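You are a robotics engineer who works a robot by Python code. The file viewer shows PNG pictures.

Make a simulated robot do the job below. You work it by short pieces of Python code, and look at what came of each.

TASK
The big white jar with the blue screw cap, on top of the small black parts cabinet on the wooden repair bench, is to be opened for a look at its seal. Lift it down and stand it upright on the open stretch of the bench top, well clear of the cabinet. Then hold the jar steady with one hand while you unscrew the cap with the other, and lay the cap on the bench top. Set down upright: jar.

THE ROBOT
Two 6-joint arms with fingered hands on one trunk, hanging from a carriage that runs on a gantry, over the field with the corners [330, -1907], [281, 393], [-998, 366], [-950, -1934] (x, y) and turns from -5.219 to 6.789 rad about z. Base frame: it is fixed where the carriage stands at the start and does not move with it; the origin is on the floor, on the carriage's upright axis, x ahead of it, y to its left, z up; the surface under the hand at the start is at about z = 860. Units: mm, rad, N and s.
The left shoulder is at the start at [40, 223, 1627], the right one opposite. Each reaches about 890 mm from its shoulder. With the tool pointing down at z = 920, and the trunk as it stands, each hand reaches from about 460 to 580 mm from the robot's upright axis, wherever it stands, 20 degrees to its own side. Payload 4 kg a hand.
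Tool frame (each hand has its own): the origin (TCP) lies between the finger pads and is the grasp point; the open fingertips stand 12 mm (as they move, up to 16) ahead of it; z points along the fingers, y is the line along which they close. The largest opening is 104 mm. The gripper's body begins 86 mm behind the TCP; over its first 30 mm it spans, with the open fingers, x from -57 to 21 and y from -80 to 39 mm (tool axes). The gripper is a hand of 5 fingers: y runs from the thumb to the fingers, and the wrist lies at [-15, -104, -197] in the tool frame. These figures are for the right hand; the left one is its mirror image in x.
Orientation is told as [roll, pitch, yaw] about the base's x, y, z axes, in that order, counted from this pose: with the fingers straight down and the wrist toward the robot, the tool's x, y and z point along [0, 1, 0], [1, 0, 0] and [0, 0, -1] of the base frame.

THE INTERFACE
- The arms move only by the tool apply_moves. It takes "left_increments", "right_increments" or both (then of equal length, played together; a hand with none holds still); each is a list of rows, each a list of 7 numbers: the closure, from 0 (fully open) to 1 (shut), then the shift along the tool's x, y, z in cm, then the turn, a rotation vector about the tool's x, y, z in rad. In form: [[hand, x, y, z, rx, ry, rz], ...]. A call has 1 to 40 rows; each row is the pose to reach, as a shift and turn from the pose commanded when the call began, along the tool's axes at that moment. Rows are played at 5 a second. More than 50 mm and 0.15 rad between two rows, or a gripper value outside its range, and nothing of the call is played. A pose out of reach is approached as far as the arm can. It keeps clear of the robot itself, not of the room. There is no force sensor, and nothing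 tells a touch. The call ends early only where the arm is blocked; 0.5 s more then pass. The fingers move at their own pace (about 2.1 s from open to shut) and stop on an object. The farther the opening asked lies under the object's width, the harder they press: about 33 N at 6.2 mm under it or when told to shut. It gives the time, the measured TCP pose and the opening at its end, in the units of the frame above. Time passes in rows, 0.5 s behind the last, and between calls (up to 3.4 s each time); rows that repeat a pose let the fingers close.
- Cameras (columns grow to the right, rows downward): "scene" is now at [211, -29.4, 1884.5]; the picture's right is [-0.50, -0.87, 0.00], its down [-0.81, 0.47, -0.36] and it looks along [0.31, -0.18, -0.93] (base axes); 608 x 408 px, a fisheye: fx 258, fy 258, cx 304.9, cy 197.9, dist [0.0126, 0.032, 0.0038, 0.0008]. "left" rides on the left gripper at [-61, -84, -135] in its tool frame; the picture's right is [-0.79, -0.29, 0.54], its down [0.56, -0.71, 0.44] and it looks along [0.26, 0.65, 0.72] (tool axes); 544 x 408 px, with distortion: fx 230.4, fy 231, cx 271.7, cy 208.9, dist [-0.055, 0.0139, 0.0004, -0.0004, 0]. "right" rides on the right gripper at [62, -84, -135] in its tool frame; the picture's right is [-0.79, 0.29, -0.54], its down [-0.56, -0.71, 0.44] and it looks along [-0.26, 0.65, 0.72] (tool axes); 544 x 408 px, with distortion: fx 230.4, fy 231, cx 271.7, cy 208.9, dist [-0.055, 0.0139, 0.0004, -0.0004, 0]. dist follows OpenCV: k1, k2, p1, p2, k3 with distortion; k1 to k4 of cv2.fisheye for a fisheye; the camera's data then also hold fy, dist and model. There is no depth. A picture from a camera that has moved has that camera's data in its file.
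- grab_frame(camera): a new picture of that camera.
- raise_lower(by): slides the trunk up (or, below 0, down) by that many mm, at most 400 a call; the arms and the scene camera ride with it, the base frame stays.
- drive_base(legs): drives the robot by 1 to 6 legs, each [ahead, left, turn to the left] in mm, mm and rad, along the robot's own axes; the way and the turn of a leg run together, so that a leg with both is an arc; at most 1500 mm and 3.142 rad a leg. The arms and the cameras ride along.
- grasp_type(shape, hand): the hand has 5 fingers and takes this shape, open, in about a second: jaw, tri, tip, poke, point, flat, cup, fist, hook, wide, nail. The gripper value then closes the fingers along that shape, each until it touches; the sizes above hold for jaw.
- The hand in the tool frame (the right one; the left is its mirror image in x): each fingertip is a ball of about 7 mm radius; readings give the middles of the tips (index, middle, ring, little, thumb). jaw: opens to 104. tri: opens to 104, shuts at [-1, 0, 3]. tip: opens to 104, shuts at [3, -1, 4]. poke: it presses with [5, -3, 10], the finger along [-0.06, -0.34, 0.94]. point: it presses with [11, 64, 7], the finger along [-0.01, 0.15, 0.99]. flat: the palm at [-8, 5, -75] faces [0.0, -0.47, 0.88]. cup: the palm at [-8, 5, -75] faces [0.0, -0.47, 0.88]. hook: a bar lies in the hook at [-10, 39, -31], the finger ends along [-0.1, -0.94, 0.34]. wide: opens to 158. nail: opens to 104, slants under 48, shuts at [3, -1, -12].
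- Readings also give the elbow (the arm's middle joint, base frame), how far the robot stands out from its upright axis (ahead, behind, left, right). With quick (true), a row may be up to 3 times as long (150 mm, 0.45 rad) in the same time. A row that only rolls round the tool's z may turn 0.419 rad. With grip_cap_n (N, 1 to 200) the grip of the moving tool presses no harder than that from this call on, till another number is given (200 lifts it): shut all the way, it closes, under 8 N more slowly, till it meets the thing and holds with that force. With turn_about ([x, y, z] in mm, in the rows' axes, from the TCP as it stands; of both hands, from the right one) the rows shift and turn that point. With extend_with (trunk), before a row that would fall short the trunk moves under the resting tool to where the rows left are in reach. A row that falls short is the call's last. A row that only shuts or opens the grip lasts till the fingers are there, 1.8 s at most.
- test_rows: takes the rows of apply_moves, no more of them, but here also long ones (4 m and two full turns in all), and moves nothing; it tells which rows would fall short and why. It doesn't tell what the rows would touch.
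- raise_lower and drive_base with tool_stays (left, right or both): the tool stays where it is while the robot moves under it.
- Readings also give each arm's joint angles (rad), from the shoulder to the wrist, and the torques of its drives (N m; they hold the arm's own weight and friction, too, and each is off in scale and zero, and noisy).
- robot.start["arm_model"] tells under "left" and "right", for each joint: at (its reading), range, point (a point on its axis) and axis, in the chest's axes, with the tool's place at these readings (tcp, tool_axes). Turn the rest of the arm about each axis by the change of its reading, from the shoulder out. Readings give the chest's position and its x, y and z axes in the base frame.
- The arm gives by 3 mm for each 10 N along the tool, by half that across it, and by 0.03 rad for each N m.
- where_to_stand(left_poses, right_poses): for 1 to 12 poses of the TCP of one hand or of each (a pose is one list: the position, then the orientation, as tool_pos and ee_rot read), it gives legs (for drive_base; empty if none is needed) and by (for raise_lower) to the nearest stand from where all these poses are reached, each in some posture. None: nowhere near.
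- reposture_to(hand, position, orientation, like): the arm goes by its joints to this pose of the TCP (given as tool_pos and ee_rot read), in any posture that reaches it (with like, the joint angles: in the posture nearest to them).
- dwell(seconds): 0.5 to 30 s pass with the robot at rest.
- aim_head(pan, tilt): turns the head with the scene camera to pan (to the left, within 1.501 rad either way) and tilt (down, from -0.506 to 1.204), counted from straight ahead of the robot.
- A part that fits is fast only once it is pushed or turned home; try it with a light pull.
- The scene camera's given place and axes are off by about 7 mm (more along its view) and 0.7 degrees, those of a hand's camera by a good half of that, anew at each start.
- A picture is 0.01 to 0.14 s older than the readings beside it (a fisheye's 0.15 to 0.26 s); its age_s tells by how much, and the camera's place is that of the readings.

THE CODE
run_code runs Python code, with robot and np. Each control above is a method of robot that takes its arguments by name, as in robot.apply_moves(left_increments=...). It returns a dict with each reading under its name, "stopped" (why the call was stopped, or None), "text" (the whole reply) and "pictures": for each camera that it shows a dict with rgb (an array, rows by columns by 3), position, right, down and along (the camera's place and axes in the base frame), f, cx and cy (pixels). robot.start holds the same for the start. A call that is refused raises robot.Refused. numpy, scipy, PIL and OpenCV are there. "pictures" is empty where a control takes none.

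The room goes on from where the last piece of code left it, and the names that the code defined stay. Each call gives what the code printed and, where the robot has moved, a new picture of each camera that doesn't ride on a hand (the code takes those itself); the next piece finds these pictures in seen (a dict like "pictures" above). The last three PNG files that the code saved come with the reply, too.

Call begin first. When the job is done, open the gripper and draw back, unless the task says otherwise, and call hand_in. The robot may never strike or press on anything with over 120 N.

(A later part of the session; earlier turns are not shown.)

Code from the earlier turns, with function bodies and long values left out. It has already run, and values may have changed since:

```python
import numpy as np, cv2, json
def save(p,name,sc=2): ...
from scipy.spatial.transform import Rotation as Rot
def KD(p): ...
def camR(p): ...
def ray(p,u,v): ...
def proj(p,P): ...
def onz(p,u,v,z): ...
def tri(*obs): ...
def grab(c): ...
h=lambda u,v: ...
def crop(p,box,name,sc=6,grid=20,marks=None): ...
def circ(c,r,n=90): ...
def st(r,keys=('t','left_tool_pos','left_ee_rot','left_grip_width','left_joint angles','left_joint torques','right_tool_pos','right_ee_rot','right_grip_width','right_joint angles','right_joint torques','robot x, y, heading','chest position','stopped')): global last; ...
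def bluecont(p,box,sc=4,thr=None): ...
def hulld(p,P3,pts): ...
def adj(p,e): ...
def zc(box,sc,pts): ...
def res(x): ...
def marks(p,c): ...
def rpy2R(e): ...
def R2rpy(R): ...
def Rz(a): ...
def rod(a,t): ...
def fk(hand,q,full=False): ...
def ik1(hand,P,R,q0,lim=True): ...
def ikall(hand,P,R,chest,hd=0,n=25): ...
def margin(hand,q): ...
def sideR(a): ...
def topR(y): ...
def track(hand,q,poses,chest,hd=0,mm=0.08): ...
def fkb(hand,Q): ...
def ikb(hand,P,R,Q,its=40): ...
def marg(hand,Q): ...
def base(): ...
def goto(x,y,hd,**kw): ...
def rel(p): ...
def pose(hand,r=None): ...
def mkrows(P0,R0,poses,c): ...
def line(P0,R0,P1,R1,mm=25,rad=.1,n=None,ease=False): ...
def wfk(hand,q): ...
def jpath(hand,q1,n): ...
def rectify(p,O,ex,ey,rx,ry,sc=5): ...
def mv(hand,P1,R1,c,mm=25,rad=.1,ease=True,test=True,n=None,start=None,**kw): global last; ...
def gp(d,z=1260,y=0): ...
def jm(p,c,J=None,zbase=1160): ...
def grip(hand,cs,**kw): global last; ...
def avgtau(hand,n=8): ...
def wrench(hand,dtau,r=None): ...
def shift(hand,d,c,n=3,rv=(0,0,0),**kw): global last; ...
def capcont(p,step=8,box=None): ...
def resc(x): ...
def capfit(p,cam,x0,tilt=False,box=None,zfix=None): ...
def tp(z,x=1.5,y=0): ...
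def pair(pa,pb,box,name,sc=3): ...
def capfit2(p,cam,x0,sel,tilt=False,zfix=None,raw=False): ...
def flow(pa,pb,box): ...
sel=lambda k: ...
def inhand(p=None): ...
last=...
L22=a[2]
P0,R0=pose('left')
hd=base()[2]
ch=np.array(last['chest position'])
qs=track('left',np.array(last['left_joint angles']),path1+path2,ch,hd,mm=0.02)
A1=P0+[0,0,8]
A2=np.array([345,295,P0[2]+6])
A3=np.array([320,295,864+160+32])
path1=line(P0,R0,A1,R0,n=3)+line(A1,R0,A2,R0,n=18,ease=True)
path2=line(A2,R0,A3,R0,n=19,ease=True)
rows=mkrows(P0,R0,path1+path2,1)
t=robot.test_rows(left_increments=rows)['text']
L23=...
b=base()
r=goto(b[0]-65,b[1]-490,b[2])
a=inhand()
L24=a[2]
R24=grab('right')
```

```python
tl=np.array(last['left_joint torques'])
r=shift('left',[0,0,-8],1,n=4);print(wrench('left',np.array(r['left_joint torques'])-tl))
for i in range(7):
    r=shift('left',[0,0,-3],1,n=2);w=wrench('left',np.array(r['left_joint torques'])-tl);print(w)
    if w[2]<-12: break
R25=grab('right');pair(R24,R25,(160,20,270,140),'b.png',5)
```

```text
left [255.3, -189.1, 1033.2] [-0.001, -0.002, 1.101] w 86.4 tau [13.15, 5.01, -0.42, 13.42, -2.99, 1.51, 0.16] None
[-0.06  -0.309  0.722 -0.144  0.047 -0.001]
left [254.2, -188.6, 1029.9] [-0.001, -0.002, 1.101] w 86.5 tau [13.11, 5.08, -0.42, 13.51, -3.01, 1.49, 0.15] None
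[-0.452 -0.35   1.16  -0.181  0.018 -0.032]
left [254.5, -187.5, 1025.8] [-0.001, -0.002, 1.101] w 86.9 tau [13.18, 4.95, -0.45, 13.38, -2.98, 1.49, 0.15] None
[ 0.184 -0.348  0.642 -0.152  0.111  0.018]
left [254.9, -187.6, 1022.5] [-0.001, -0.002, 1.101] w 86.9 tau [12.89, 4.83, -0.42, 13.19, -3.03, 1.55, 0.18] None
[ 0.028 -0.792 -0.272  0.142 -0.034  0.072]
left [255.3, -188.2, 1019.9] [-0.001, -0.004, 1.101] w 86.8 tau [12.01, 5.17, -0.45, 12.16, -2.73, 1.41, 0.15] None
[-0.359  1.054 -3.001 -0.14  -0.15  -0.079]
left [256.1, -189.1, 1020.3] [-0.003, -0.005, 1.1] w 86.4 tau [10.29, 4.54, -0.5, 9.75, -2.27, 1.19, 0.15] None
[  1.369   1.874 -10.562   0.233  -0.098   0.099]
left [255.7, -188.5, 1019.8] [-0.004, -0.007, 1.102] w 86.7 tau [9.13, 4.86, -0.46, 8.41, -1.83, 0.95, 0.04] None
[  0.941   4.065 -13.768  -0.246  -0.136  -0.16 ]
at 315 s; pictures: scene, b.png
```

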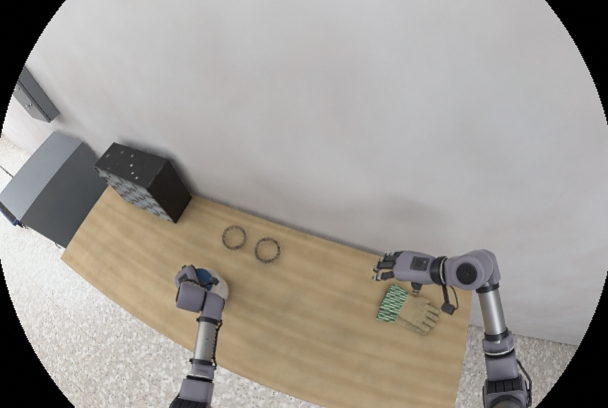

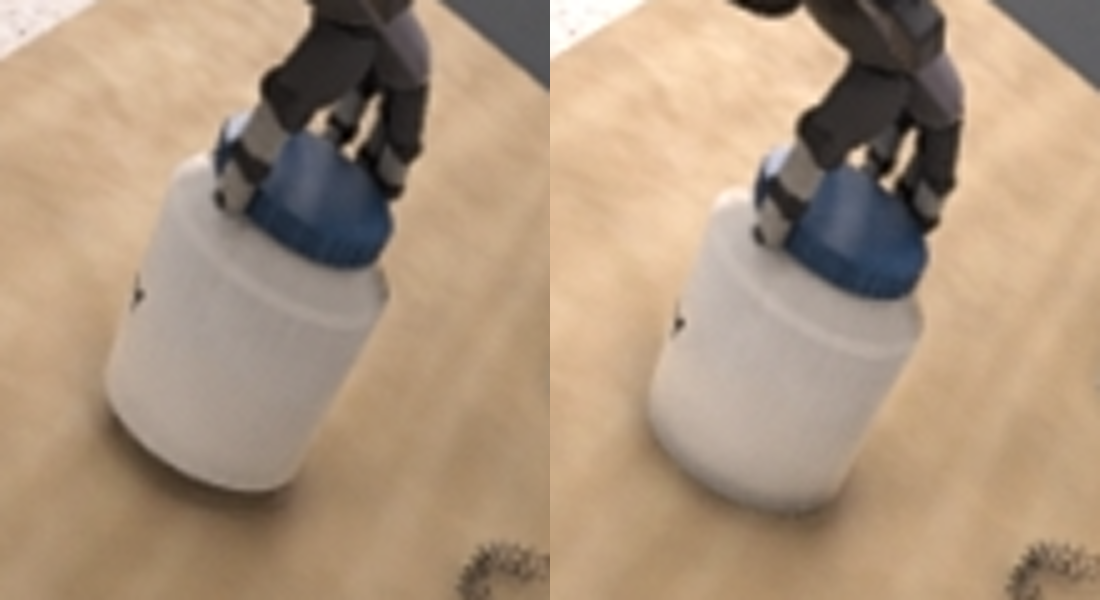

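```python
grip('left',[.42,.36,.3,.2,.2])
P,R=pose('left')
mv('left',P+[0,0,45],R,.2,mm=12)
mv('left',P+[-15,0,80],R,.2,mm=15)
L26=grab('left');print(capfit(L26,'left',[255,-185,1027]),capfit2(L26,'left',[255,-185,1027],lambda k:k[:,0]>285))
save(L26,'a.png')
```

```text
left w 126.0 [[-12.0, 68.8, -3.7], [9.7, 70.1, -3.4], [32.3, 69.7, -5.8], [57.2, 65.3, -25.4], [0.3, -70.6, -3.9]] [255.3, -189.1, 1013.6] [-0.003, -0.002, 1.103] tau [6.84, 2.53, -0.41, 7.18, -1.37, 0.5, 0.05] None
left [255.6, -188.0, 1059.4] [-0.003, -0.002, 1.103] w 126.0 q [-0.122, 0.087, 0.0, 1.655, -0.401, -1.079, 0.89] tau [7.42, 2.41, -0.37, 6.95, -1.25, 0.42, -0.04] chest [-16.3, -681.8, 1611.2] None
left [240.1, -188.7, 1093.9] [-0.003, -0.002, 1.103] w 126.0 q [-0.168, 0.115, 0.0, 1.812, -0.358, -1.187, 0.853] tau [6.21, 3.75, -0.5, 7.26, -1.27, 0.44, -0.04] chest [-16.3, -681.8, 1611.2] None
(array([ 254.03 , -185.6  , 1021.505]), 0.73) (array([ 253.801, -185.698, 1022.368]), 0.57)
at 323 s; pictures: scene, a.png
```

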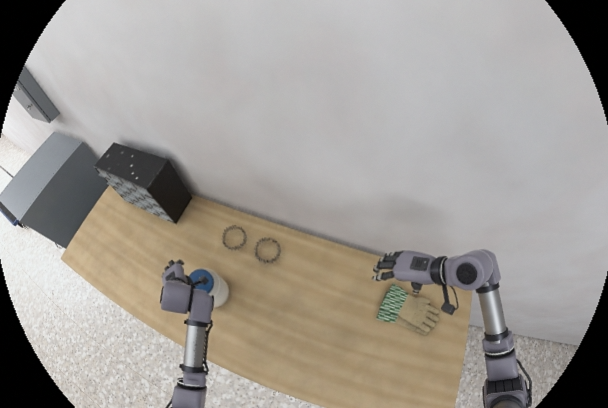

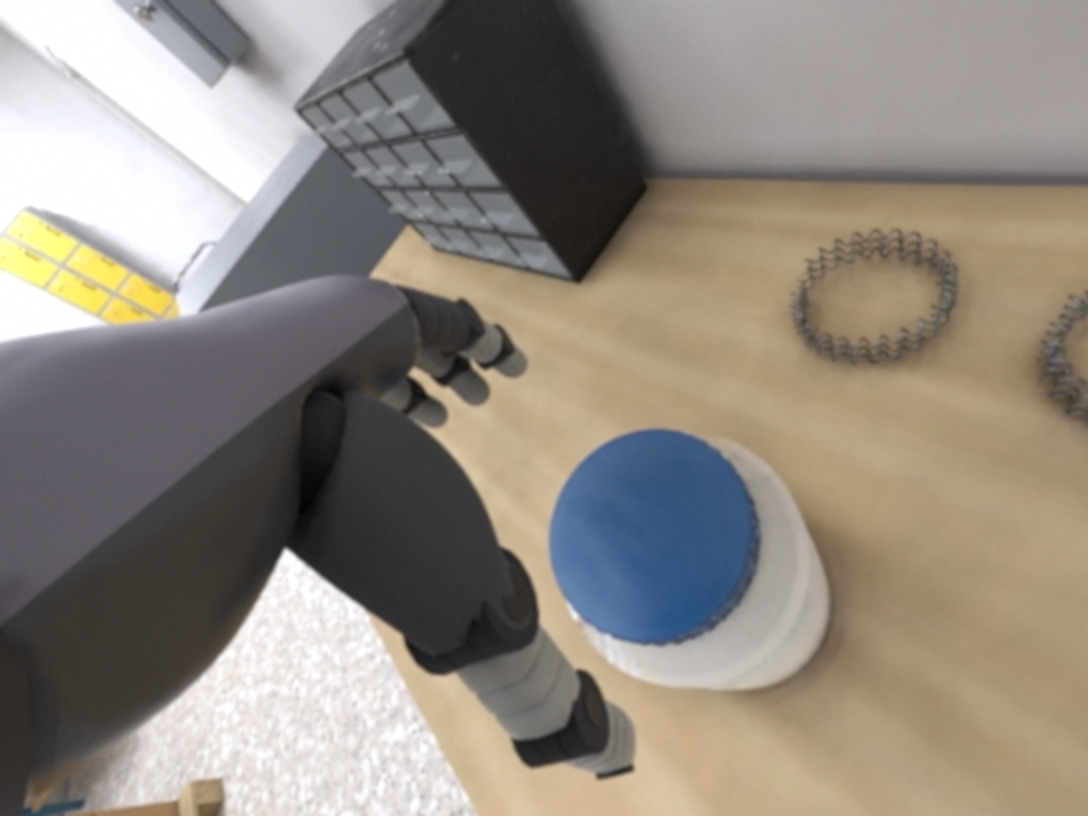

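```python
P,R=pose('left')
mv('left',P+[30,0,110],R,.2,mm=30)
JC=np.array([254.,-185.6])
r=goto(JC[0]-540,JC[1]+50,0.0)
b=base()
if np.hypot(b[0]-JC[0]+540,b[1]-JC[1]-50)>10 or abs(b[2])>.03: r=goto(JC[0]-540,JC[1]+50,0.0)
r=robot.aim_head(pan=-0.05,tilt=1.1);last=r
```

```text
left [270.3, -188.8, 1202.9] [-0.003, -0.002, 1.103] w 126.0 q [-0.003, 0.094, 0.0, 2.023, -0.339, -1.531, 0.702] tau [9.2, 2.44, -0.45, 6.73, -1.23, 0.55, -0.05] chest [-16.3, -681.8, 1611.2] None
t 331.7
robot x, y, heading [-286.7, -132.3, -0.002]
chest position [-288.2, -131.1, 1611.5]
left_tool_pos [149.1, 231.4, 1203.8]
right_tool_pos [97.1, -374.8, 1238.7]
stopped None
at 333 s; pictures: scene
```

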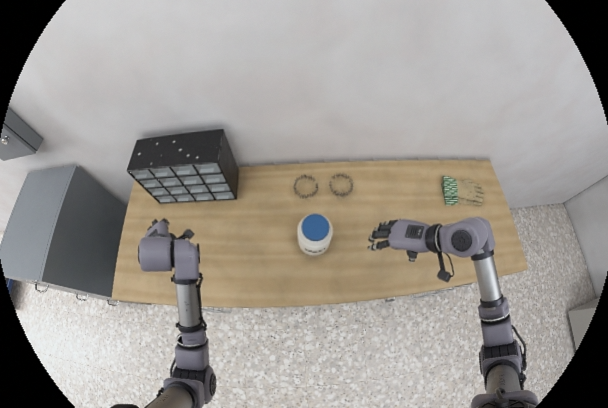

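```python
S27=grab('scene');print(capfit(S27,'scene',[254,-185,1025],box=(280,190,350,260),zfix=1025))
BZ=859
def holdR(a,pd): return sideR(a)@Rot.from_rotvec([0,pd,0]).as_matrix()
print(holdR(-1.2,.1)[:,2])
def lowest(hand,q,ch):
    _,_,pts,axs=fk(hand,q,True);w=pts[5]+ch;ax=axs[5]/np.linalg.norm(axs[5])
    f=pts[4]+ch;fa=axs[4]/np.linalg.norm(axs[4]);off=(w-f)-fa*((w-f)@fa);s=np.sign(off@ax)
    e=w+s*ax*64;return round(min(e[2],(w-s*ax*90)[2])-40*np.hypot(ax[0],ax[1])),w.round(),(pts[3]+ch).round()
for cz in (1440,1470,1500):
  ch=np.array([*base()[:2],cz])
  for a in (-1.1,-1.25):
    for pd in (0,.1,.2):
        R=holdR(a,pd);P=np.r_[JC,BZ+100]-R[:,2]*10
        q=ik1('left',P-ch,R,[.157,-.17,0,1.,2.06,-.6,-.76])
        if q is not None: print(cz,a,pd,q,round(margin('left',q),2),lowest('left',q,ch))
  q=ik1('right',np.r_[JC,BZ+154]-ch,topR(1.4),[.25,0,0,1.4,-2.5,1.3,2.])
  up=track('right',q,[((*JC,BZ+154),topR(1.4+.05*i)) for i in range(1,40)],ch);dn=track('right',q,[((*JC,BZ+154),topR(1.4-.05*i)) for i in range(1,40)],ch)
  print('R',1.4-.05*len(dn),1.4+.05*len(up),dn[-1],up[-1])
```

```text
(array([ 255.986, -188.534, 1025.   ]), 0.15)
[ 0.361 -0.927 -0.1  ]
1440 -1.1 0 [ 0.035 -0.226  0.     1.253  1.93  -0.466 -0.647] 0.18 (869, array([ 67., -48., 944.]), array([-205.,   14., 1106.]))
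1440 -1.1 0.1 [-0.006 -0.293  0.     1.382  1.508 -0.407 -0.349] 0.11 (892, array([ 67., -48., 965.]), array([-218.,   -9., 1110.]))
1440 -1.1 0.2 [-0.029 -0.363  0.     1.454  1.12  -0.399 -0.098] 0.04 (916, array([ 67., -49., 985.]), array([-226.,  -31., 1118.]))
1440 -1.25 0 [ 0.094 -0.187  0.     1.216  1.777 -0.589 -0.47 ] 0.21 (869, array([ 89., -22., 944.]), array([-185.,   27., 1106.]))
1440 -1.25 0.1 [ 0.055 -0.238  0.     1.337  1.459 -0.55  -0.26 ] 0.16 (894, array([ 89., -21., 965.]), array([-198.,   10., 1108.]))
1440 -1.25 0.2 [ 0.031 -0.292  0.     1.417  1.16  -0.547 -0.082] 0.11 (916, array([ 90., -23., 985.]), array([-206.,   -8., 1112.]))
R 0.7999999999999998 2.5 [ 0.336 -0.072  0.     1.52  -2.76   1.391  2.37 ] [ 0.948 -0.098  0.     0.455 -2.763  1.886  0.765]
1470 -1.1 0 [ 0.115 -0.178  0.     1.019  2.223 -0.547 -0.924] 0.22 (873, array([ 67., -48., 944.]), array([-178.,   30., 1137.]))
1470 -1.1 0.1 [ 0.052 -0.229  0.     1.207  1.843 -0.423 -0.643] 0.17 (889, array([ 67., -48., 965.]), array([-199.,   13., 1137.]))
1470 -1.1 0.2 [ 0.013 -0.301  0.     1.325  1.392 -0.369 -0.322] 0.1 (913, array([ 67., -49., 985.]), array([-212.,  -11., 1142.]))
1470 -1.25 0 [ 0.173 -0.147  0.     0.989  2.017 -0.643 -0.711] 0.25 (869, array([ 89., -22., 944.]), array([-158.,   40., 1140.]))
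1470 -1.25 0.1 [ 0.112 -0.19   0.     1.164  1.699 -0.554 -0.484] 0.21 (890, array([ 89., -21., 965.]), array([-179.,   26., 1138.]))
1470 -1.25 0.2 [ 0.074 -0.245  0.     1.28   1.366 -0.517 -0.264] 0.16 (914, array([ 90., -23., 985.]), array([-192.,    7., 1139.]))
R 0.7499999999999999 2.45 [ 0.304 -0.076  0.     1.469 -2.779  1.294  2.382] [ 1.003 -0.088  0.     0.243 -2.748  1.723  0.743]
1500 -1.1 0 [ 0.25  -0.144  0.     0.664  2.475 -0.708 -1.184] 0.26 (883, array([ 67., -48., 944.]), array([-133.,   41., 1178.]))
1500 -1.1 0.1 [ 0.142 -0.175  0.     0.951  2.194 -0.505 -0.972] 0.23 (894, array([ 67., -48., 965.]), array([-169.,   31., 1169.]))
1500 -1.1 0.2 [ 0.076 -0.233  0.     1.147  1.764 -0.377 -0.647] 0.17 (910, array([ 67., -49., 985.]), array([-191.,   11., 1169.]))
1500 -1.25 0 [ 0.327 -0.112  0.     0.597  2.282 -0.784 -1.008] 0.29 (876, array([ 89., -22., 944.]), array([-108.,   52., 1186.]))
1500 -1.25 0.1 [ 0.202 -0.146  0.     0.916  1.976 -0.605 -0.76 ] 0.26 (890, array([ 89., -21., 965.]), array([-149.,   41., 1173.]))
1500 -1.25 0.2 [ 0.137 -0.196  0.     1.099  1.628 -0.513 -0.506] 0.21 (911, array([ 90., -23., 985.]), array([-171.,   24., 1170.]))
R 0.7499999999999999 2.25 [ 0.292 -0.072  0.     1.386 -2.764  1.206  2.345] [ 0.93  -0.066  0.     0.278 -2.668  1.611  0.873]
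at 335 s; pictures: none, as the robot has not moved
```

```python
RH=holdR(-1.2,.1);zh=np.r_[RH[:2,2],0]/np.linalg.norm(RH[:2,2])
def hp(d,y=0,h_=100): return np.r_[JC,BZ+h_]-zh*d-RH[:,1]*y
ch=np.array([*base()[:2],1470.])
q=ik1('left',hp(170,0,130)-ch,RH,[.1,.1,0,1.2,2.06,-.6,-.76]);print(q)
ps=jpath('left',q,28);print(np.array([p for p,_ in ps]).round()[::3])
rows=mkrows(*pose('left'),ps,0)
t=robot.test_rows(left_increments=rows)['text'];print(t)
```

```text
[-0.157  0.089  0.     1.594  1.725 -0.549 -0.186]
[[ 158.  217. 1190.]
 [ 169.  174. 1157.]
 [ 175.  129. 1132.]
 [ 177.   84. 1117.]
 [ 177.   44. 1111.]
 [ 177.   11. 1111.]
 [ 178.  -13. 1117.]
 [ 181.  -27. 1124.]
 [ 186.  -32. 1130.]
 [ 191.  -27. 1131.]]
every row is in reach
left fingertips at the last pose, as now bent (base frame): [[255.0, 0.0, 1142.0], [255.0, 3.0, 1120.0], [253.0, 7.0, 1099.0], [240.0, 26.0, 1076.0], [124.0, -48.0, 1130.0]]
at 337 s; pictures: scene
```

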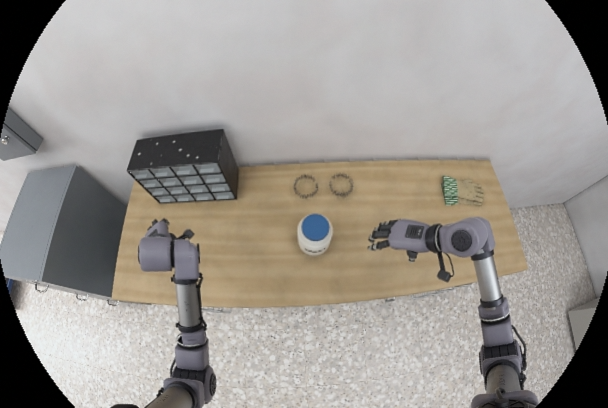

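```python
r=robot.apply_moves(left_increments=rows);last=r;print(r['stopped'])
r=robot.raise_lower(by=float(1470-r['chest position'][2]));st(r)
r=robot.grasp_type(shape='wide',hand='right');last=r
L28=grab('left');R28=grab('right');S28=grab('scene')
print(capfit(L28,'left',[254,-185,1025]),capfit(R28,'right',[254,-185,1025]))
crop(L28,(200,120,500,400),'a.png',3,20,jm(L28,'left',zbase=BZ));crop(R28,(100,0,544,408),'b.png',2.5,20,jm(R28,'right',zbase=BZ))
```

```text
None
t 347.5
left_tool_pos [191.9, -26.8, 989.7]
left_ee_rot [-1.472, -0.002, 0.366]
left_grip_width 155.7
left_joint angles [-0.145, 0.093, 0.0, 1.573, 1.747, -0.557, -0.209]
left_joint torques [7.19, 1.63, -0.38, 7.2, 0.67, -0.22, -0.17]
right_tool_pos [96.6, -375.2, 1097.0]
right_ee_rot [0.003, -0.002, 1.109]
right_grip_width 98.0
right_joint angles [0.0, 0.696, 0.0, 1.908, -1.922, 1.407, 2.281]
right_joint torques [9.39, 6.04, 0.42, 6.74, 1.63, -0.55, 0.17]
robot x, y, heading [-286.7, -132.3, -0.002]
chest position [-289.5, -131.5, 1473.8]
stopped None
(array([ 264.559, -201.735, 1023.805]), 0.79) (array([437.678, -36.533, 857.648]), 3.68)
at 348 s; pictures: scene, a.png, b.png
```

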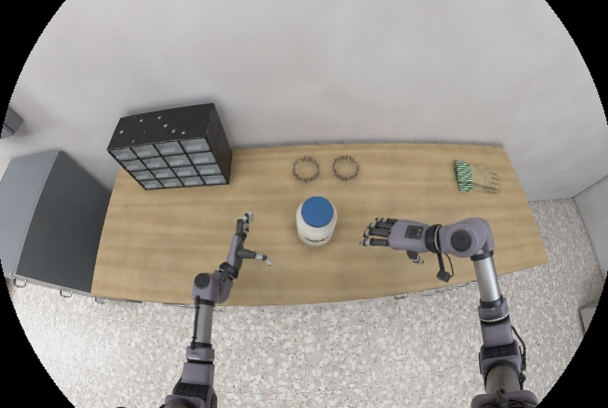

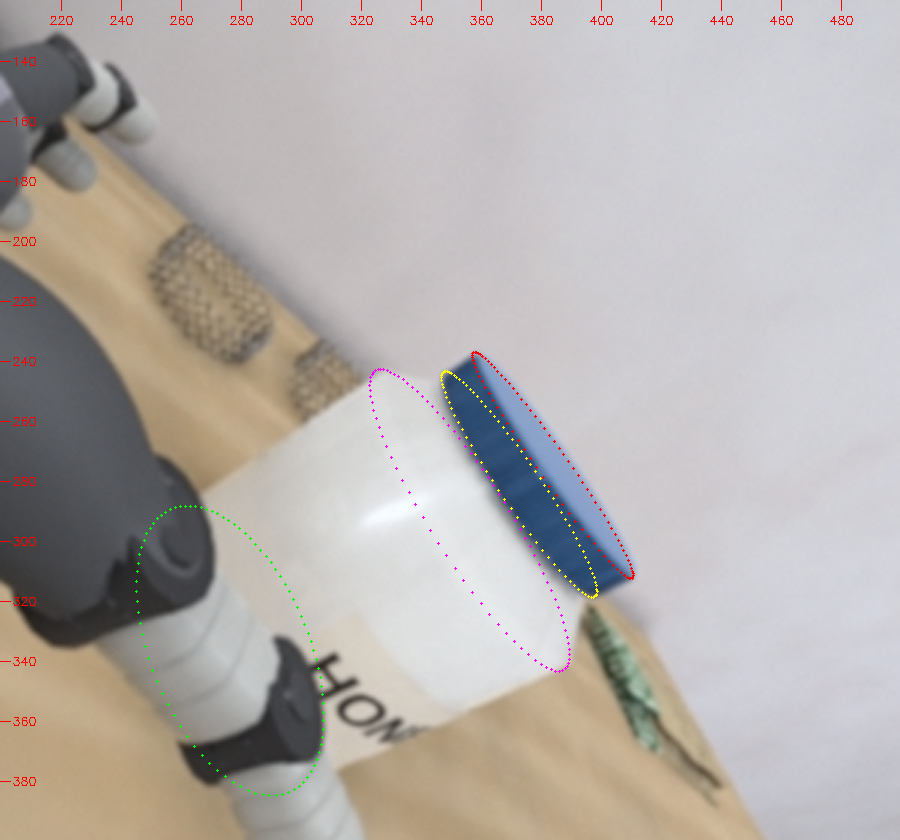

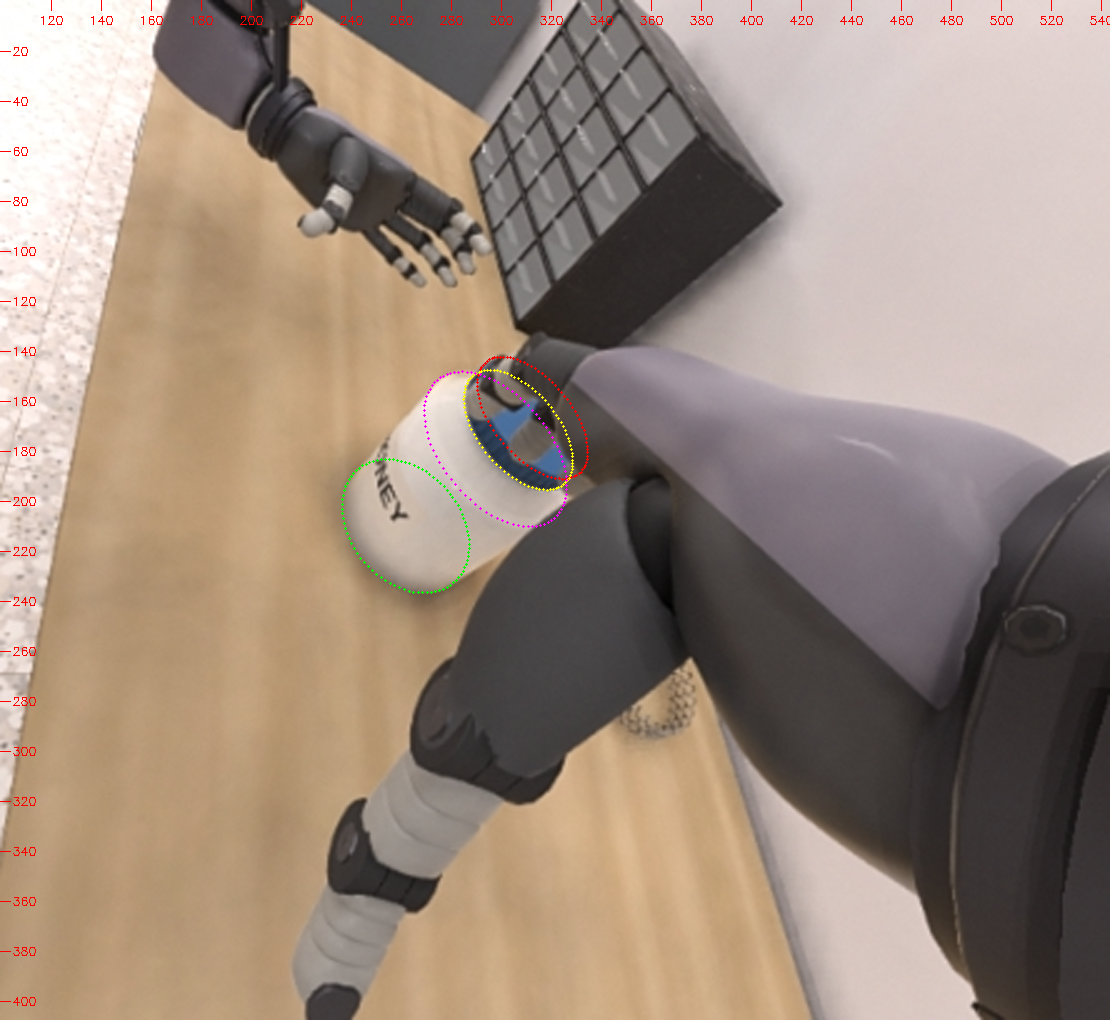

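```python
mv('left',hp(50,2),RH,0,mm=15)
mv('right',np.r_[JC,1095]+[15,-10,0],topR(.85),.22,mm=25)
L29=grab('left');R29=grab('right');S29=grab('scene')
print(capfit(L29,'left',[254,-185,1025]),capfit(R29,'right',[254,-185,1025]),capfit2(R29,'right',[254,-185,1025],lambda k:k[:,0]<258))
crop(L29,(150,100,450,400),'a.png',3,20,jm(L29,'left',zbase=BZ));crop(R29,(80,100,380,400),'b.png',3,20,jm(R29,'right',zbase=BZ))
```

```text
left [234.2, -140.0, 959.1] [-1.471, 0.006, 0.376] w 155.7 q [0.033, -0.145, 0.0, 1.26, 1.73, -0.529, -0.459] tau [9.02, -4.02, -0.33, 7.33, 0.62, -0.35, -0.06] chest [-289.6, -131.6, 1473.7] None
right [270.6, -194.6, 1094.6] [0.002, 0.003, 0.848] w 123.2 q [0.445, -0.038, 0.0, 1.52, -2.714, 1.511, 2.379] tau [17.5, -2.85, 0.37, 9.29, 1.45, -0.72, 0.2] chest [-289.4, -131.5, 1473.7] None
(array([ 257.987, -191.695, 1026.488]), 0.81) (array([ 258.384, -187.058, 1022.294]), 0.76) (array([ 258.39 , -187.137, 1022.598]), 0.57)
at 355 s; pictures: scene, a.png, b.png
```

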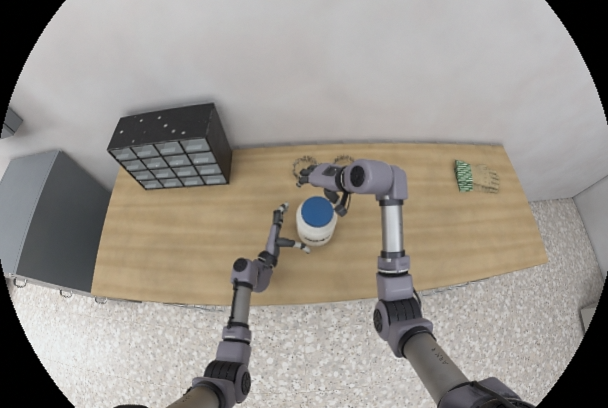

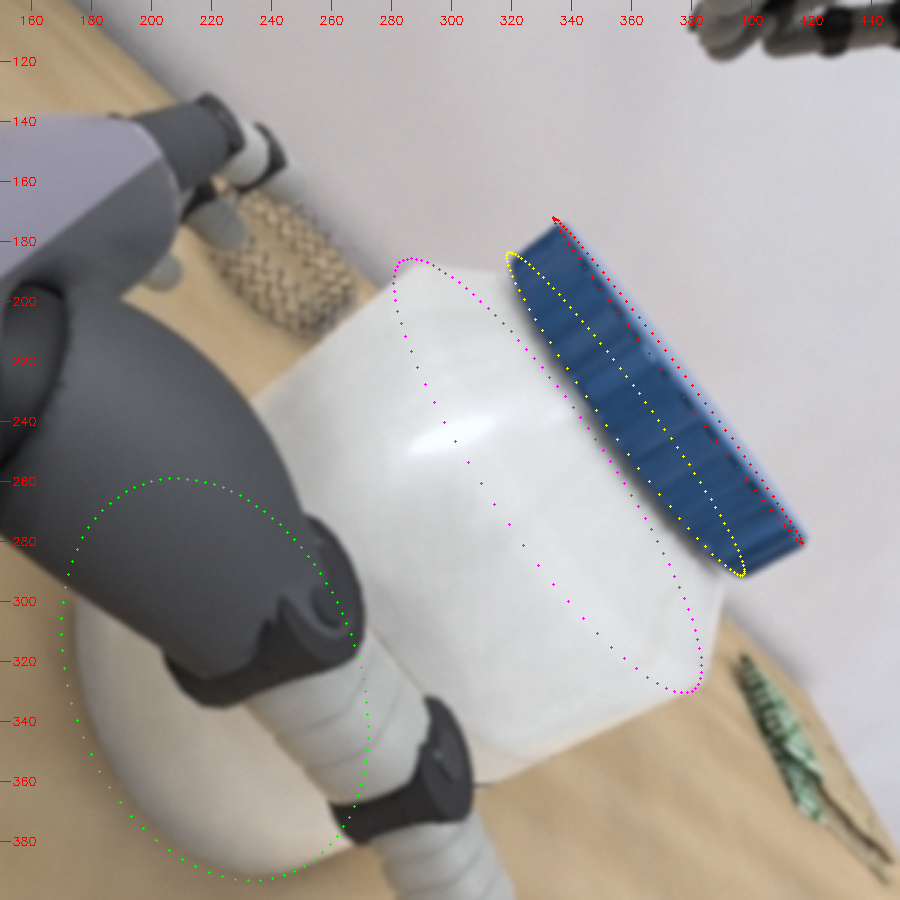

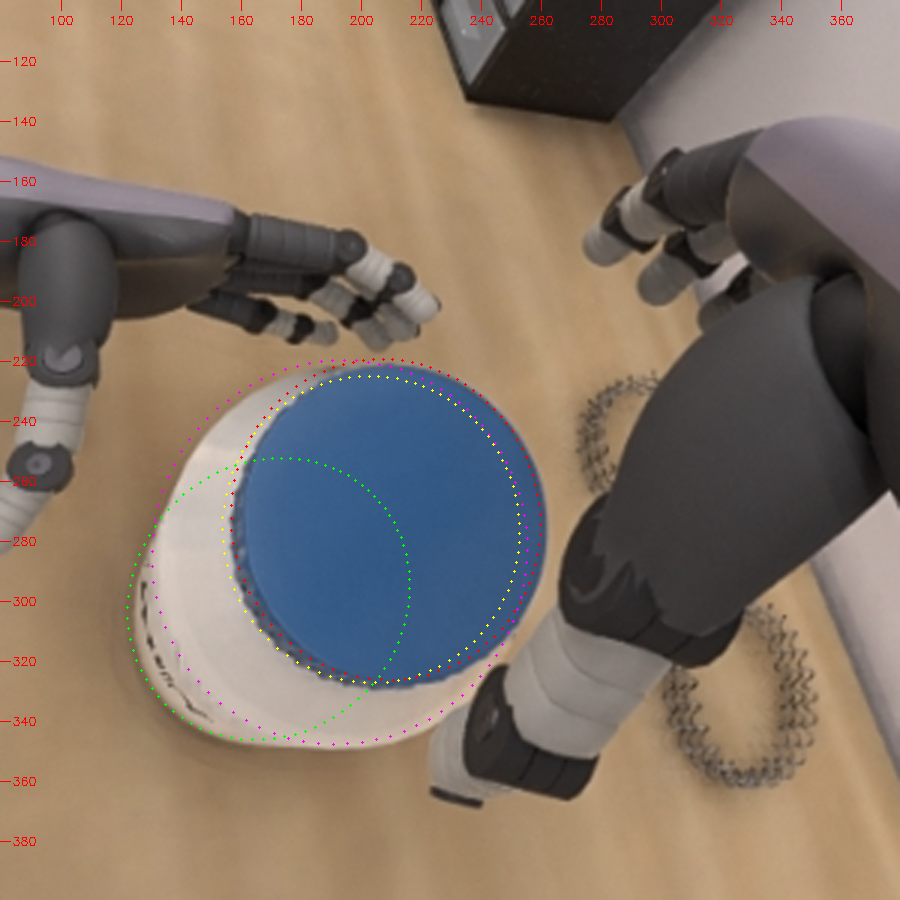

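```python
print(capfit(R29,'right',[254,-185,1025],zfix=1026),capfit(S29,'scene',[254,-185,1025],zfix=1026,box=(290,185,345,228)))
JC=np.array([256.,-188.])
def rp(z,yaw,x=-2.,y=3.):
    R=topR(yaw);return np.r_[JC,z]-R[:,0]*x-R[:,1]*y,R
mv('left',hp(9,3),RH,0,mm=7)
mv('right',*rp(1050,.8),.22,mm=12)
mv('right',*rp(1014,.8),.22,mm=7)
L30=grab('left');R30=grab('right');S30=grab('scene')
crop(L30,(120,60,480,400),'a.png',3,20,jm(L30,'left',zbase=BZ));crop(R30,(60,100,380,400),'b.png',3,20,jm(R30,'right',zbase=BZ))
crop(S30,(250,150,390,290),'c.png',7,20)
```

```text
(array([ 257.347, -187.368, 1025.   ]), 0.78) (array([ 255.658, -188.542, 1025.   ]), 0.22)
NOT MOVED: left hand would fall short: row 9, 10 (row 9: the arm would meet the robot's body; short by 3.0 mm and 0.0 rad; the last pose is in reach with the trunk moved by 50.0 mm; with extend_with the robot looks for a place from which the rows are in reach)
left fingertips at the last pose, as now bent (base frame): [[323.0, -135.0, 973.0], [324.0, -133.0, 949.0], [320.0, -127.0, 926.0], [305.0, -112.0, 903.0], [166.0, -197.0, 960.0]]
right [250.8, -188.9, 1050.1] [-0.002, 0.0, 0.8] w 123.2 q [0.335, -0.061, 0.0, 1.536, -2.752, 1.401, 2.375] tau [16.24, -2.39, 0.42, 9.18, 1.66, -0.82, 0.18] chest [-289.5, -131.5, 1473.7] None
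right [253.4, -188.2, 1014.5] [0.0, 0.0, 0.8] w 123.2 q [0.318, -0.058, 0.0, 1.447, -2.738, 1.304, 2.332] tau [15.26, -2.12, 0.64, 8.97, 1.63, -0.77, 0.14] chest [-289.5, -131.5, 1473.7] None
at 359 s; pictures: scene, a.png, b.png, c.png
```

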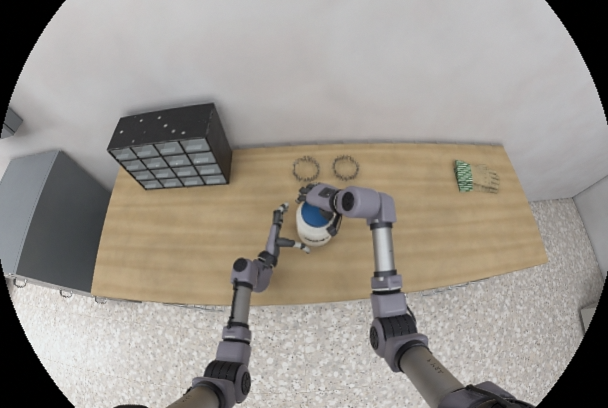

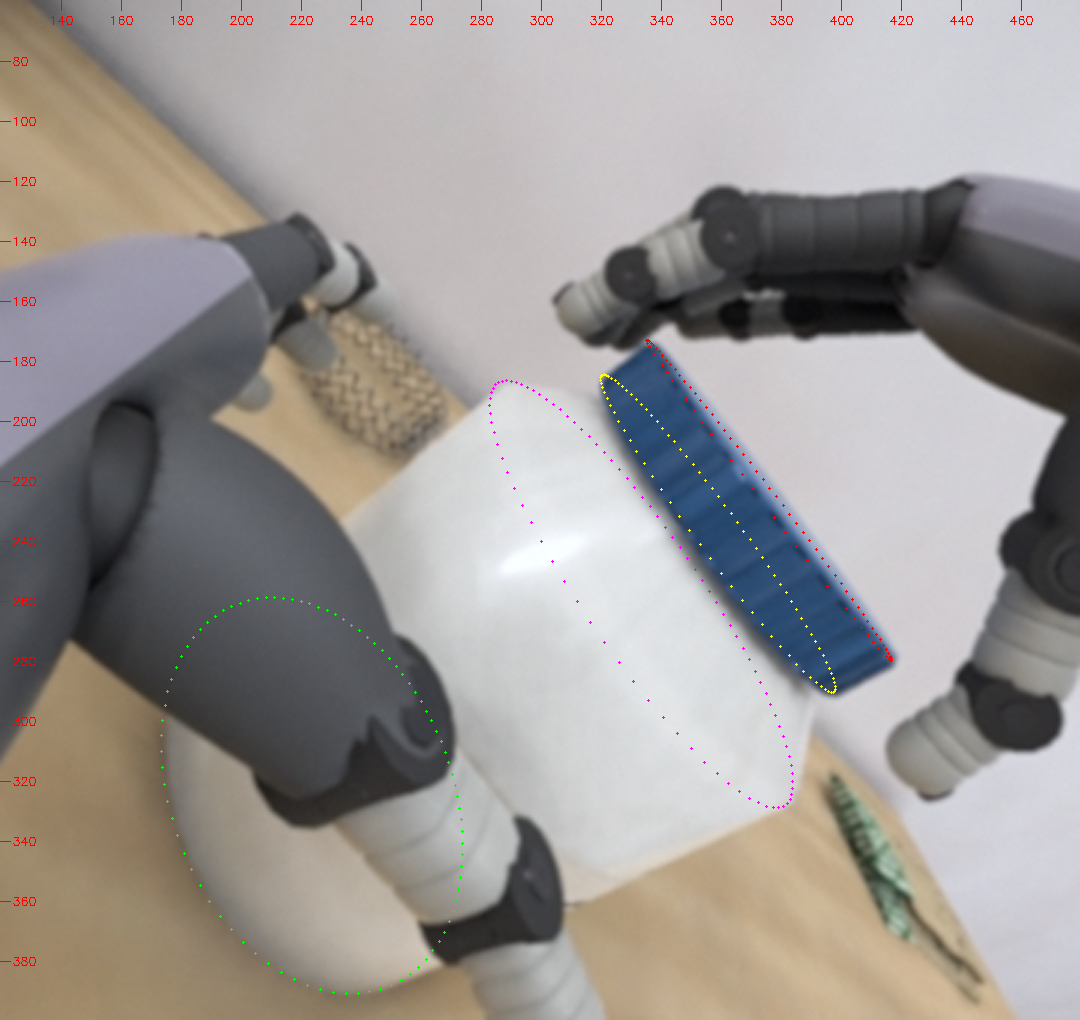

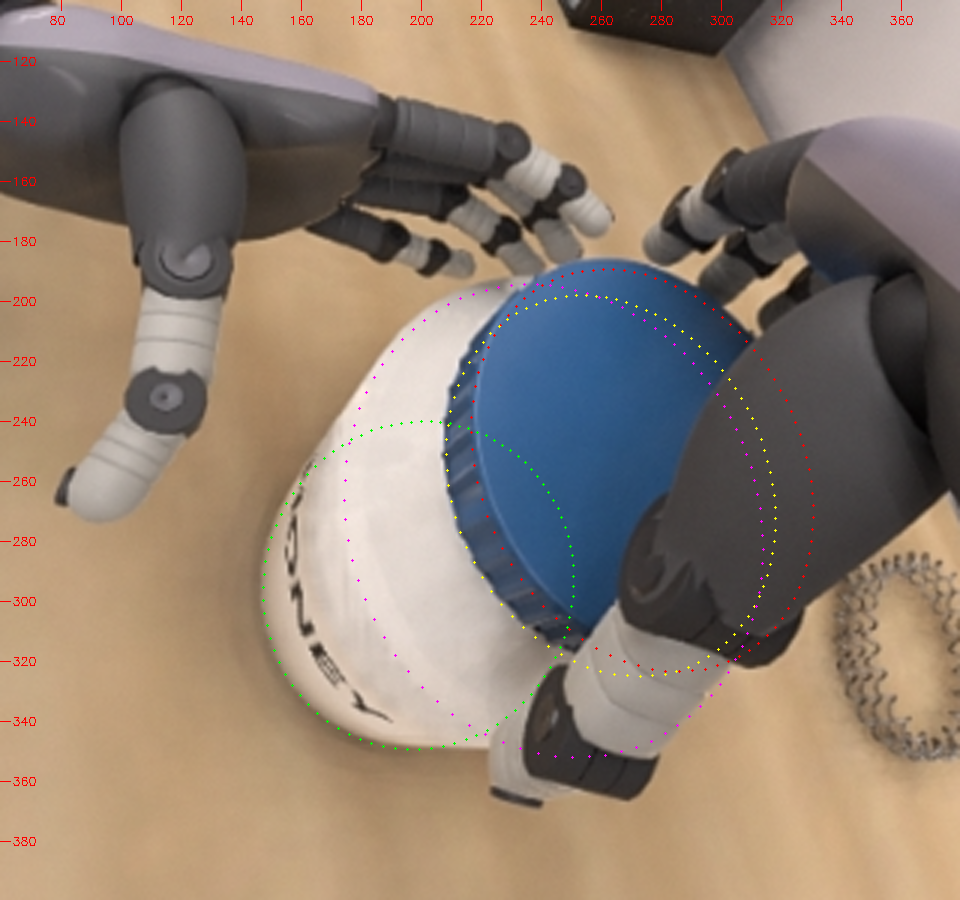

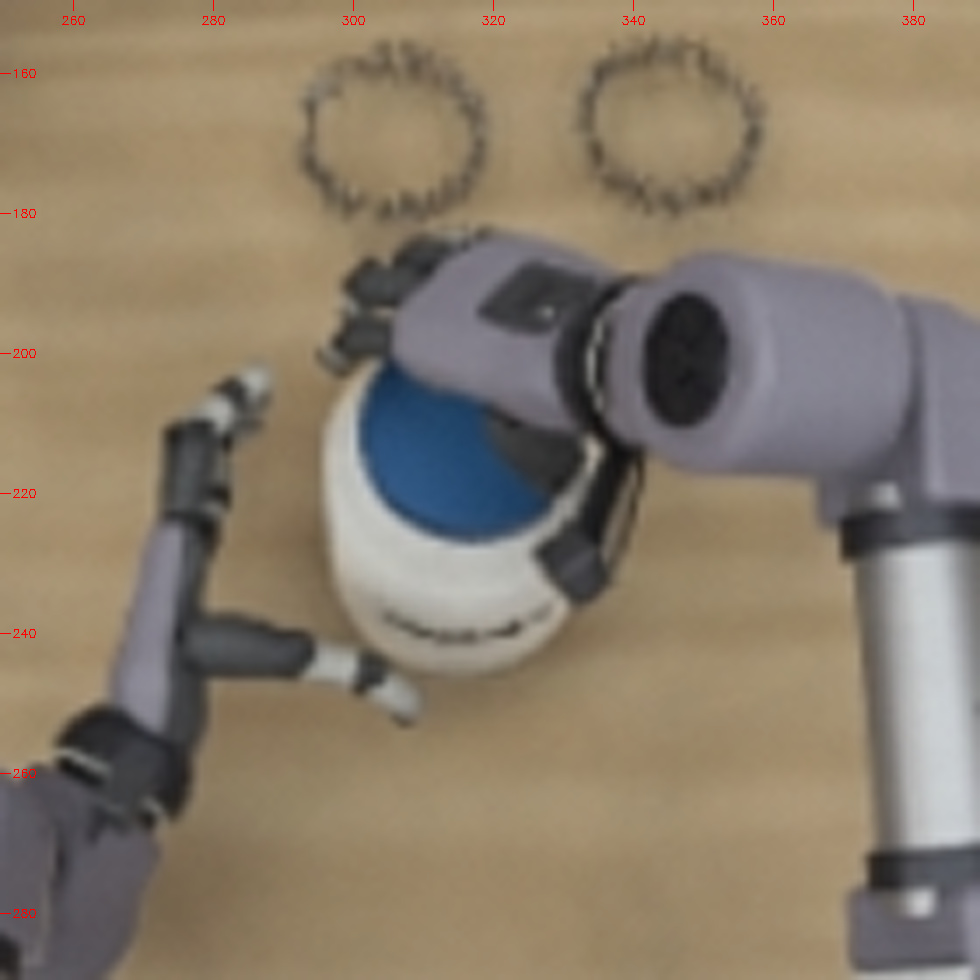

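```python
P0,R0=pose('left')
for a,pd in [(-1.3,.1),(-1.3,.06),(-1.4,.08),(-1.4,.05),(-1.5,.08)]:
    RH=holdR(a,pd);zh=np.r_[RH[:2,2],0]/np.linalg.norm(RH[:2,2])
    ps=line(P0,R0,hp(50,3),RH,n=4)+line(hp(50,3),RH,hp(-5,3),RH,n=6)
    q=ik1('left',hp(5,3)-np.array(last['chest position']),RH,last['left_joint angles'])
    print(a,pd,q,lowest('left',q,np.array(last['chest position'])),robot.test_rows(left_increments=mkrows(P0,R0,ps,0))['text'].split('\n')[0][:130])
```

```text
-1.3 0.1 [ 0.166 -0.182  0.     1.077  1.724 -0.598 -0.518] (889, array([ 98., -21., 964.]), array([-164.,   29., 1145.])) every row is in reach
-1.3 0.06 [ 0.19  -0.165  0.     1.011  1.846 -0.63  -0.604] (880, array([ 98., -21., 956.]), array([-156.,   35., 1146.])) every row is in reach
-1.4 0.08 [ 0.236 -0.147  0.     0.977  1.747 -0.709 -0.521] (885, array([116.,  -6., 960.]), array([-141.,   41., 1150.])) every row is in reach
-1.4 0.05 [ 0.257 -0.137  0.     0.921  1.827 -0.733 -0.578] (878, array([116.,  -6., 954.]), array([-134.,   45., 1152.])) every row is in reach
-1.5 0.08 [ 0.31  -0.122  0.     0.877  1.734 -0.809 -0.516] (885, array([134.,   7., 960.]), array([-117.,   50., 1158.])) every row is in reach
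at 359 s; pictures: scene
```

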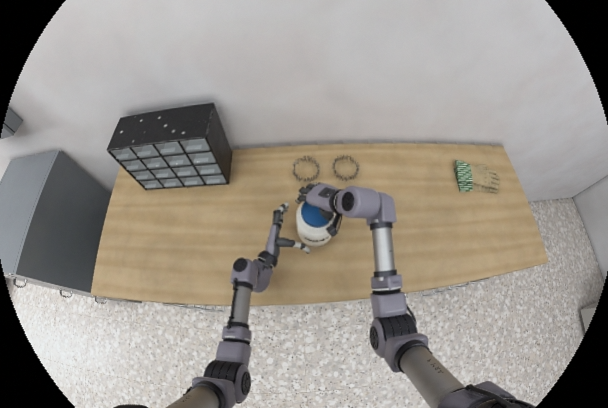

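```python
RH=holdR(-1.4,.08);zh=np.r_[RH[:2,2],0]/np.linalg.norm(RH[:2,2])
mv('left',hp(50,3),RH,0,mm=10,rad=.06)
mv('left',hp(9,3),RH,0,mm=7)
tauL=avgtau('left',2)[0];tauR=avgtau('right',2)[0]
R31=grab('right');L31=grab('left')
grip('right',[.28,.33,1,1,1]);print(wrench('right',np.array(last['right_joint torques'])-tauR))
grip('left',[1,1,1]);print(wrench('left',np.array(last['left_joint torques'])-tauL),wrench('right',np.array(last['right_joint torques'])-tauR))
R32=grab('right');L32=grab('left')
pair(R31,R32,(100,110,330,380),'a.png');pair(L31,L32,(130,80,450,400),'b.png',2)
```

```text
left [245.0, -139.3, 958.2] [-1.489, -0.004, 0.17] w 155.7 q [0.187, -0.073, 0.0, 1.065, 1.758, -0.747, -0.459] tau [11.58, -2.06, -0.46, 7.02, 0.78, -0.47, -0.09] chest [-289.4, -131.4, 1473.7] None
left [251.8, -178.3, 959.3] [-1.487, 0.001, 0.172] w 155.7 q [0.22, -0.143, 0.0, 1.011, 1.719, -0.709, -0.485] tau [12.56, -3.66, -0.39, 6.58, 0.8, -0.49, -0.1] chest [-289.4, -131.5, 1473.7] None
right w 96.4 [[11.7, 57.4, 3.0], [-9.6, 55.6, 4.2], [-29.9, 50.1, -0.1], [-52.9, 46.8, -14.6], [-0.7, -50.4, 3.4]] [250.7, -190.4, 1015.5] [-0.002, -0.011, 0.802] tau [15.33, -2.64, 0.47, 8.17, 1.24, -1.33, 0.15] None
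[ 5.399  1.052 -5.15   0.317  0.136  0.178]
left w 129.1 [[-12.7, 68.8, -2.7], [9.6, 70.3, -1.9], [31.6, 67.9, -4.5], [56.0, 58.5, -20.3], [0.2, -68.9, -1.8]] [252.9, -176.1, 958.2] [-1.485, 0.001, 0.174] tau [10.57, -6.55, -0.42, 5.42, 0.81, -1.68, -0.2] None
[-0.72  -4.655 -3.629 -0.785 -0.647 -0.462] [ 6.361  3.456 -4.29  -0.094  0.335  0.016]
at 369 s; pictures: scene, a.png, b.png
```

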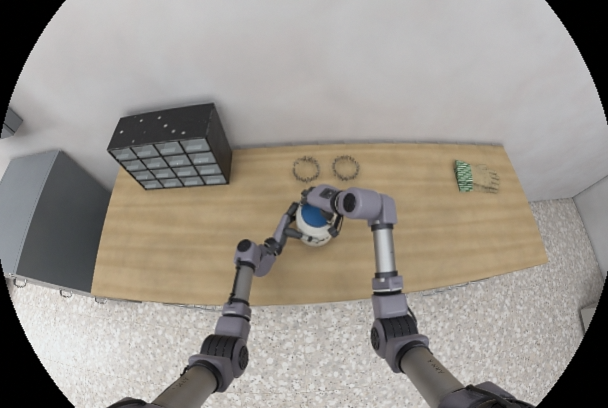

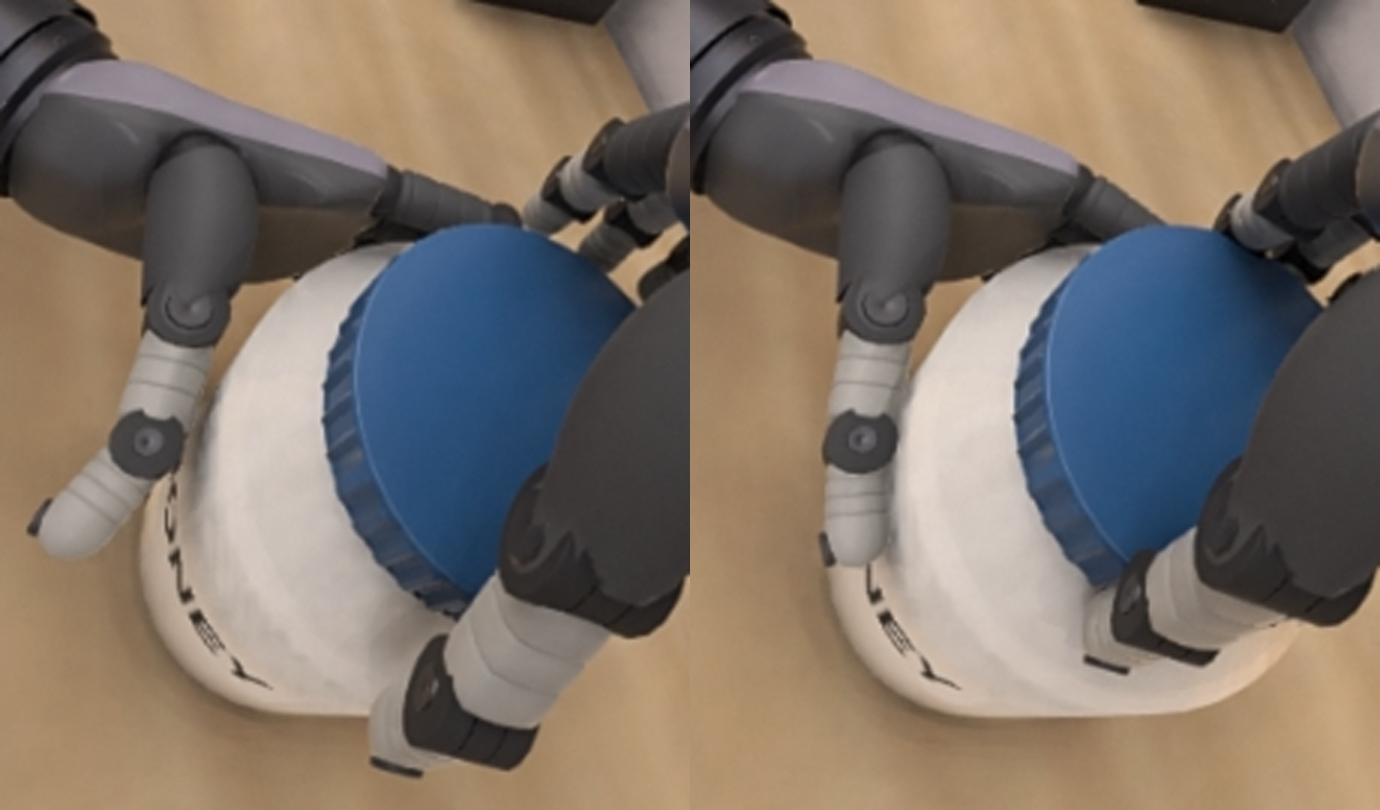

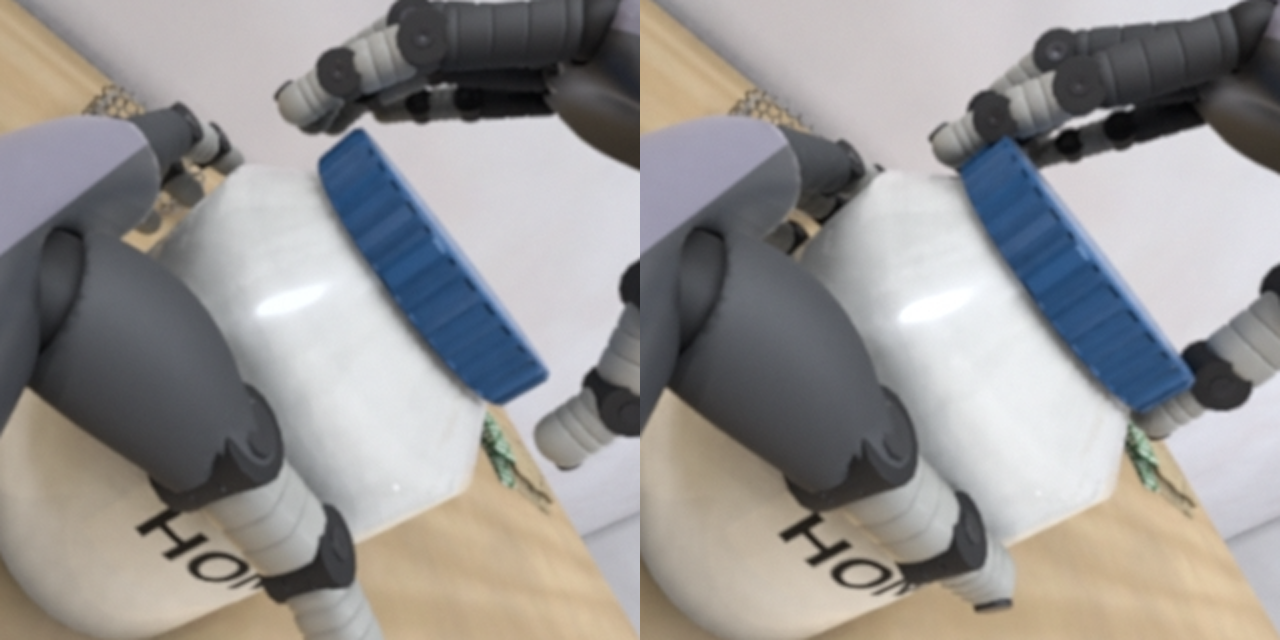

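```python
CP,CR=np.array([253.4,-188.2,1014.5]),topR(.8)
def play(hand,start,ps,c,**kw):
    global last
    r=robot.apply_moves(**{hand+'_increments':mkrows(*start,ps,c)},**kw);last=r
    print(hand,r[hand+'_tool_pos'],r[hand+'_ee_rot'],'w',r[hand+'_grip_width'],r['stopped']);return r
def turn(da,n,c=1,dz=0,dxy=(0,0),ax=None):
    global CP,CR
    ax=JC if ax is None else ax;O=np.r_[ax,0];ps=[]
    for t in np.arange(1,n+1)/n:
        Z=Rz(da*t);ps.append((O+Z@(CP+np.r_[dxy,0]*min(1,3*t)-O)+[0,0,dz*t],Z@CR))
    r=play('right',(CP,CR),ps,c);CP,CR=ps[-1];return r
def lw(): return wrench('left',np.array(last['left_joint torques'])-tauL).round(2)
JC=np.array([256.,-188.5])
r=turn(.3,6,dxy=(-2.2,-1.8))
print('L',r['left_tool_pos'],r['left_ee_rot'],r['left_grip_width'],lw(),'R',r['right_joint torques'],r['right_fingertips'])
R33=grab('right');L33=grab('left')
pair(R32,R33,(100,110,330,380),'a.png');pair(L32,L33,(130,80,450,400),'b.png',2)
```

```text
right [253.1, -191.0, 1016.4] [-0.003, -0.016, 1.072] w 91.6 None
L [252.3, -175.1, 957.7] [-1.484, 0.0, 0.191] 116.0 [ 1.49 -7.95 -4.68 -0.22 -0.05 -0.89] R [16.28, -3.14, 0.42, 7.98, 1.85, 0.34, -0.29] [[11.1, 56.3, 2.6], [-10.3, 55.4, 4.1], [-29.5, 48.5, 1.3], [-52.9, 46.8, -14.6], [1.2, -49.7, 3.2]]
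at 371 s; pictures: scene, a.png, b.png
```

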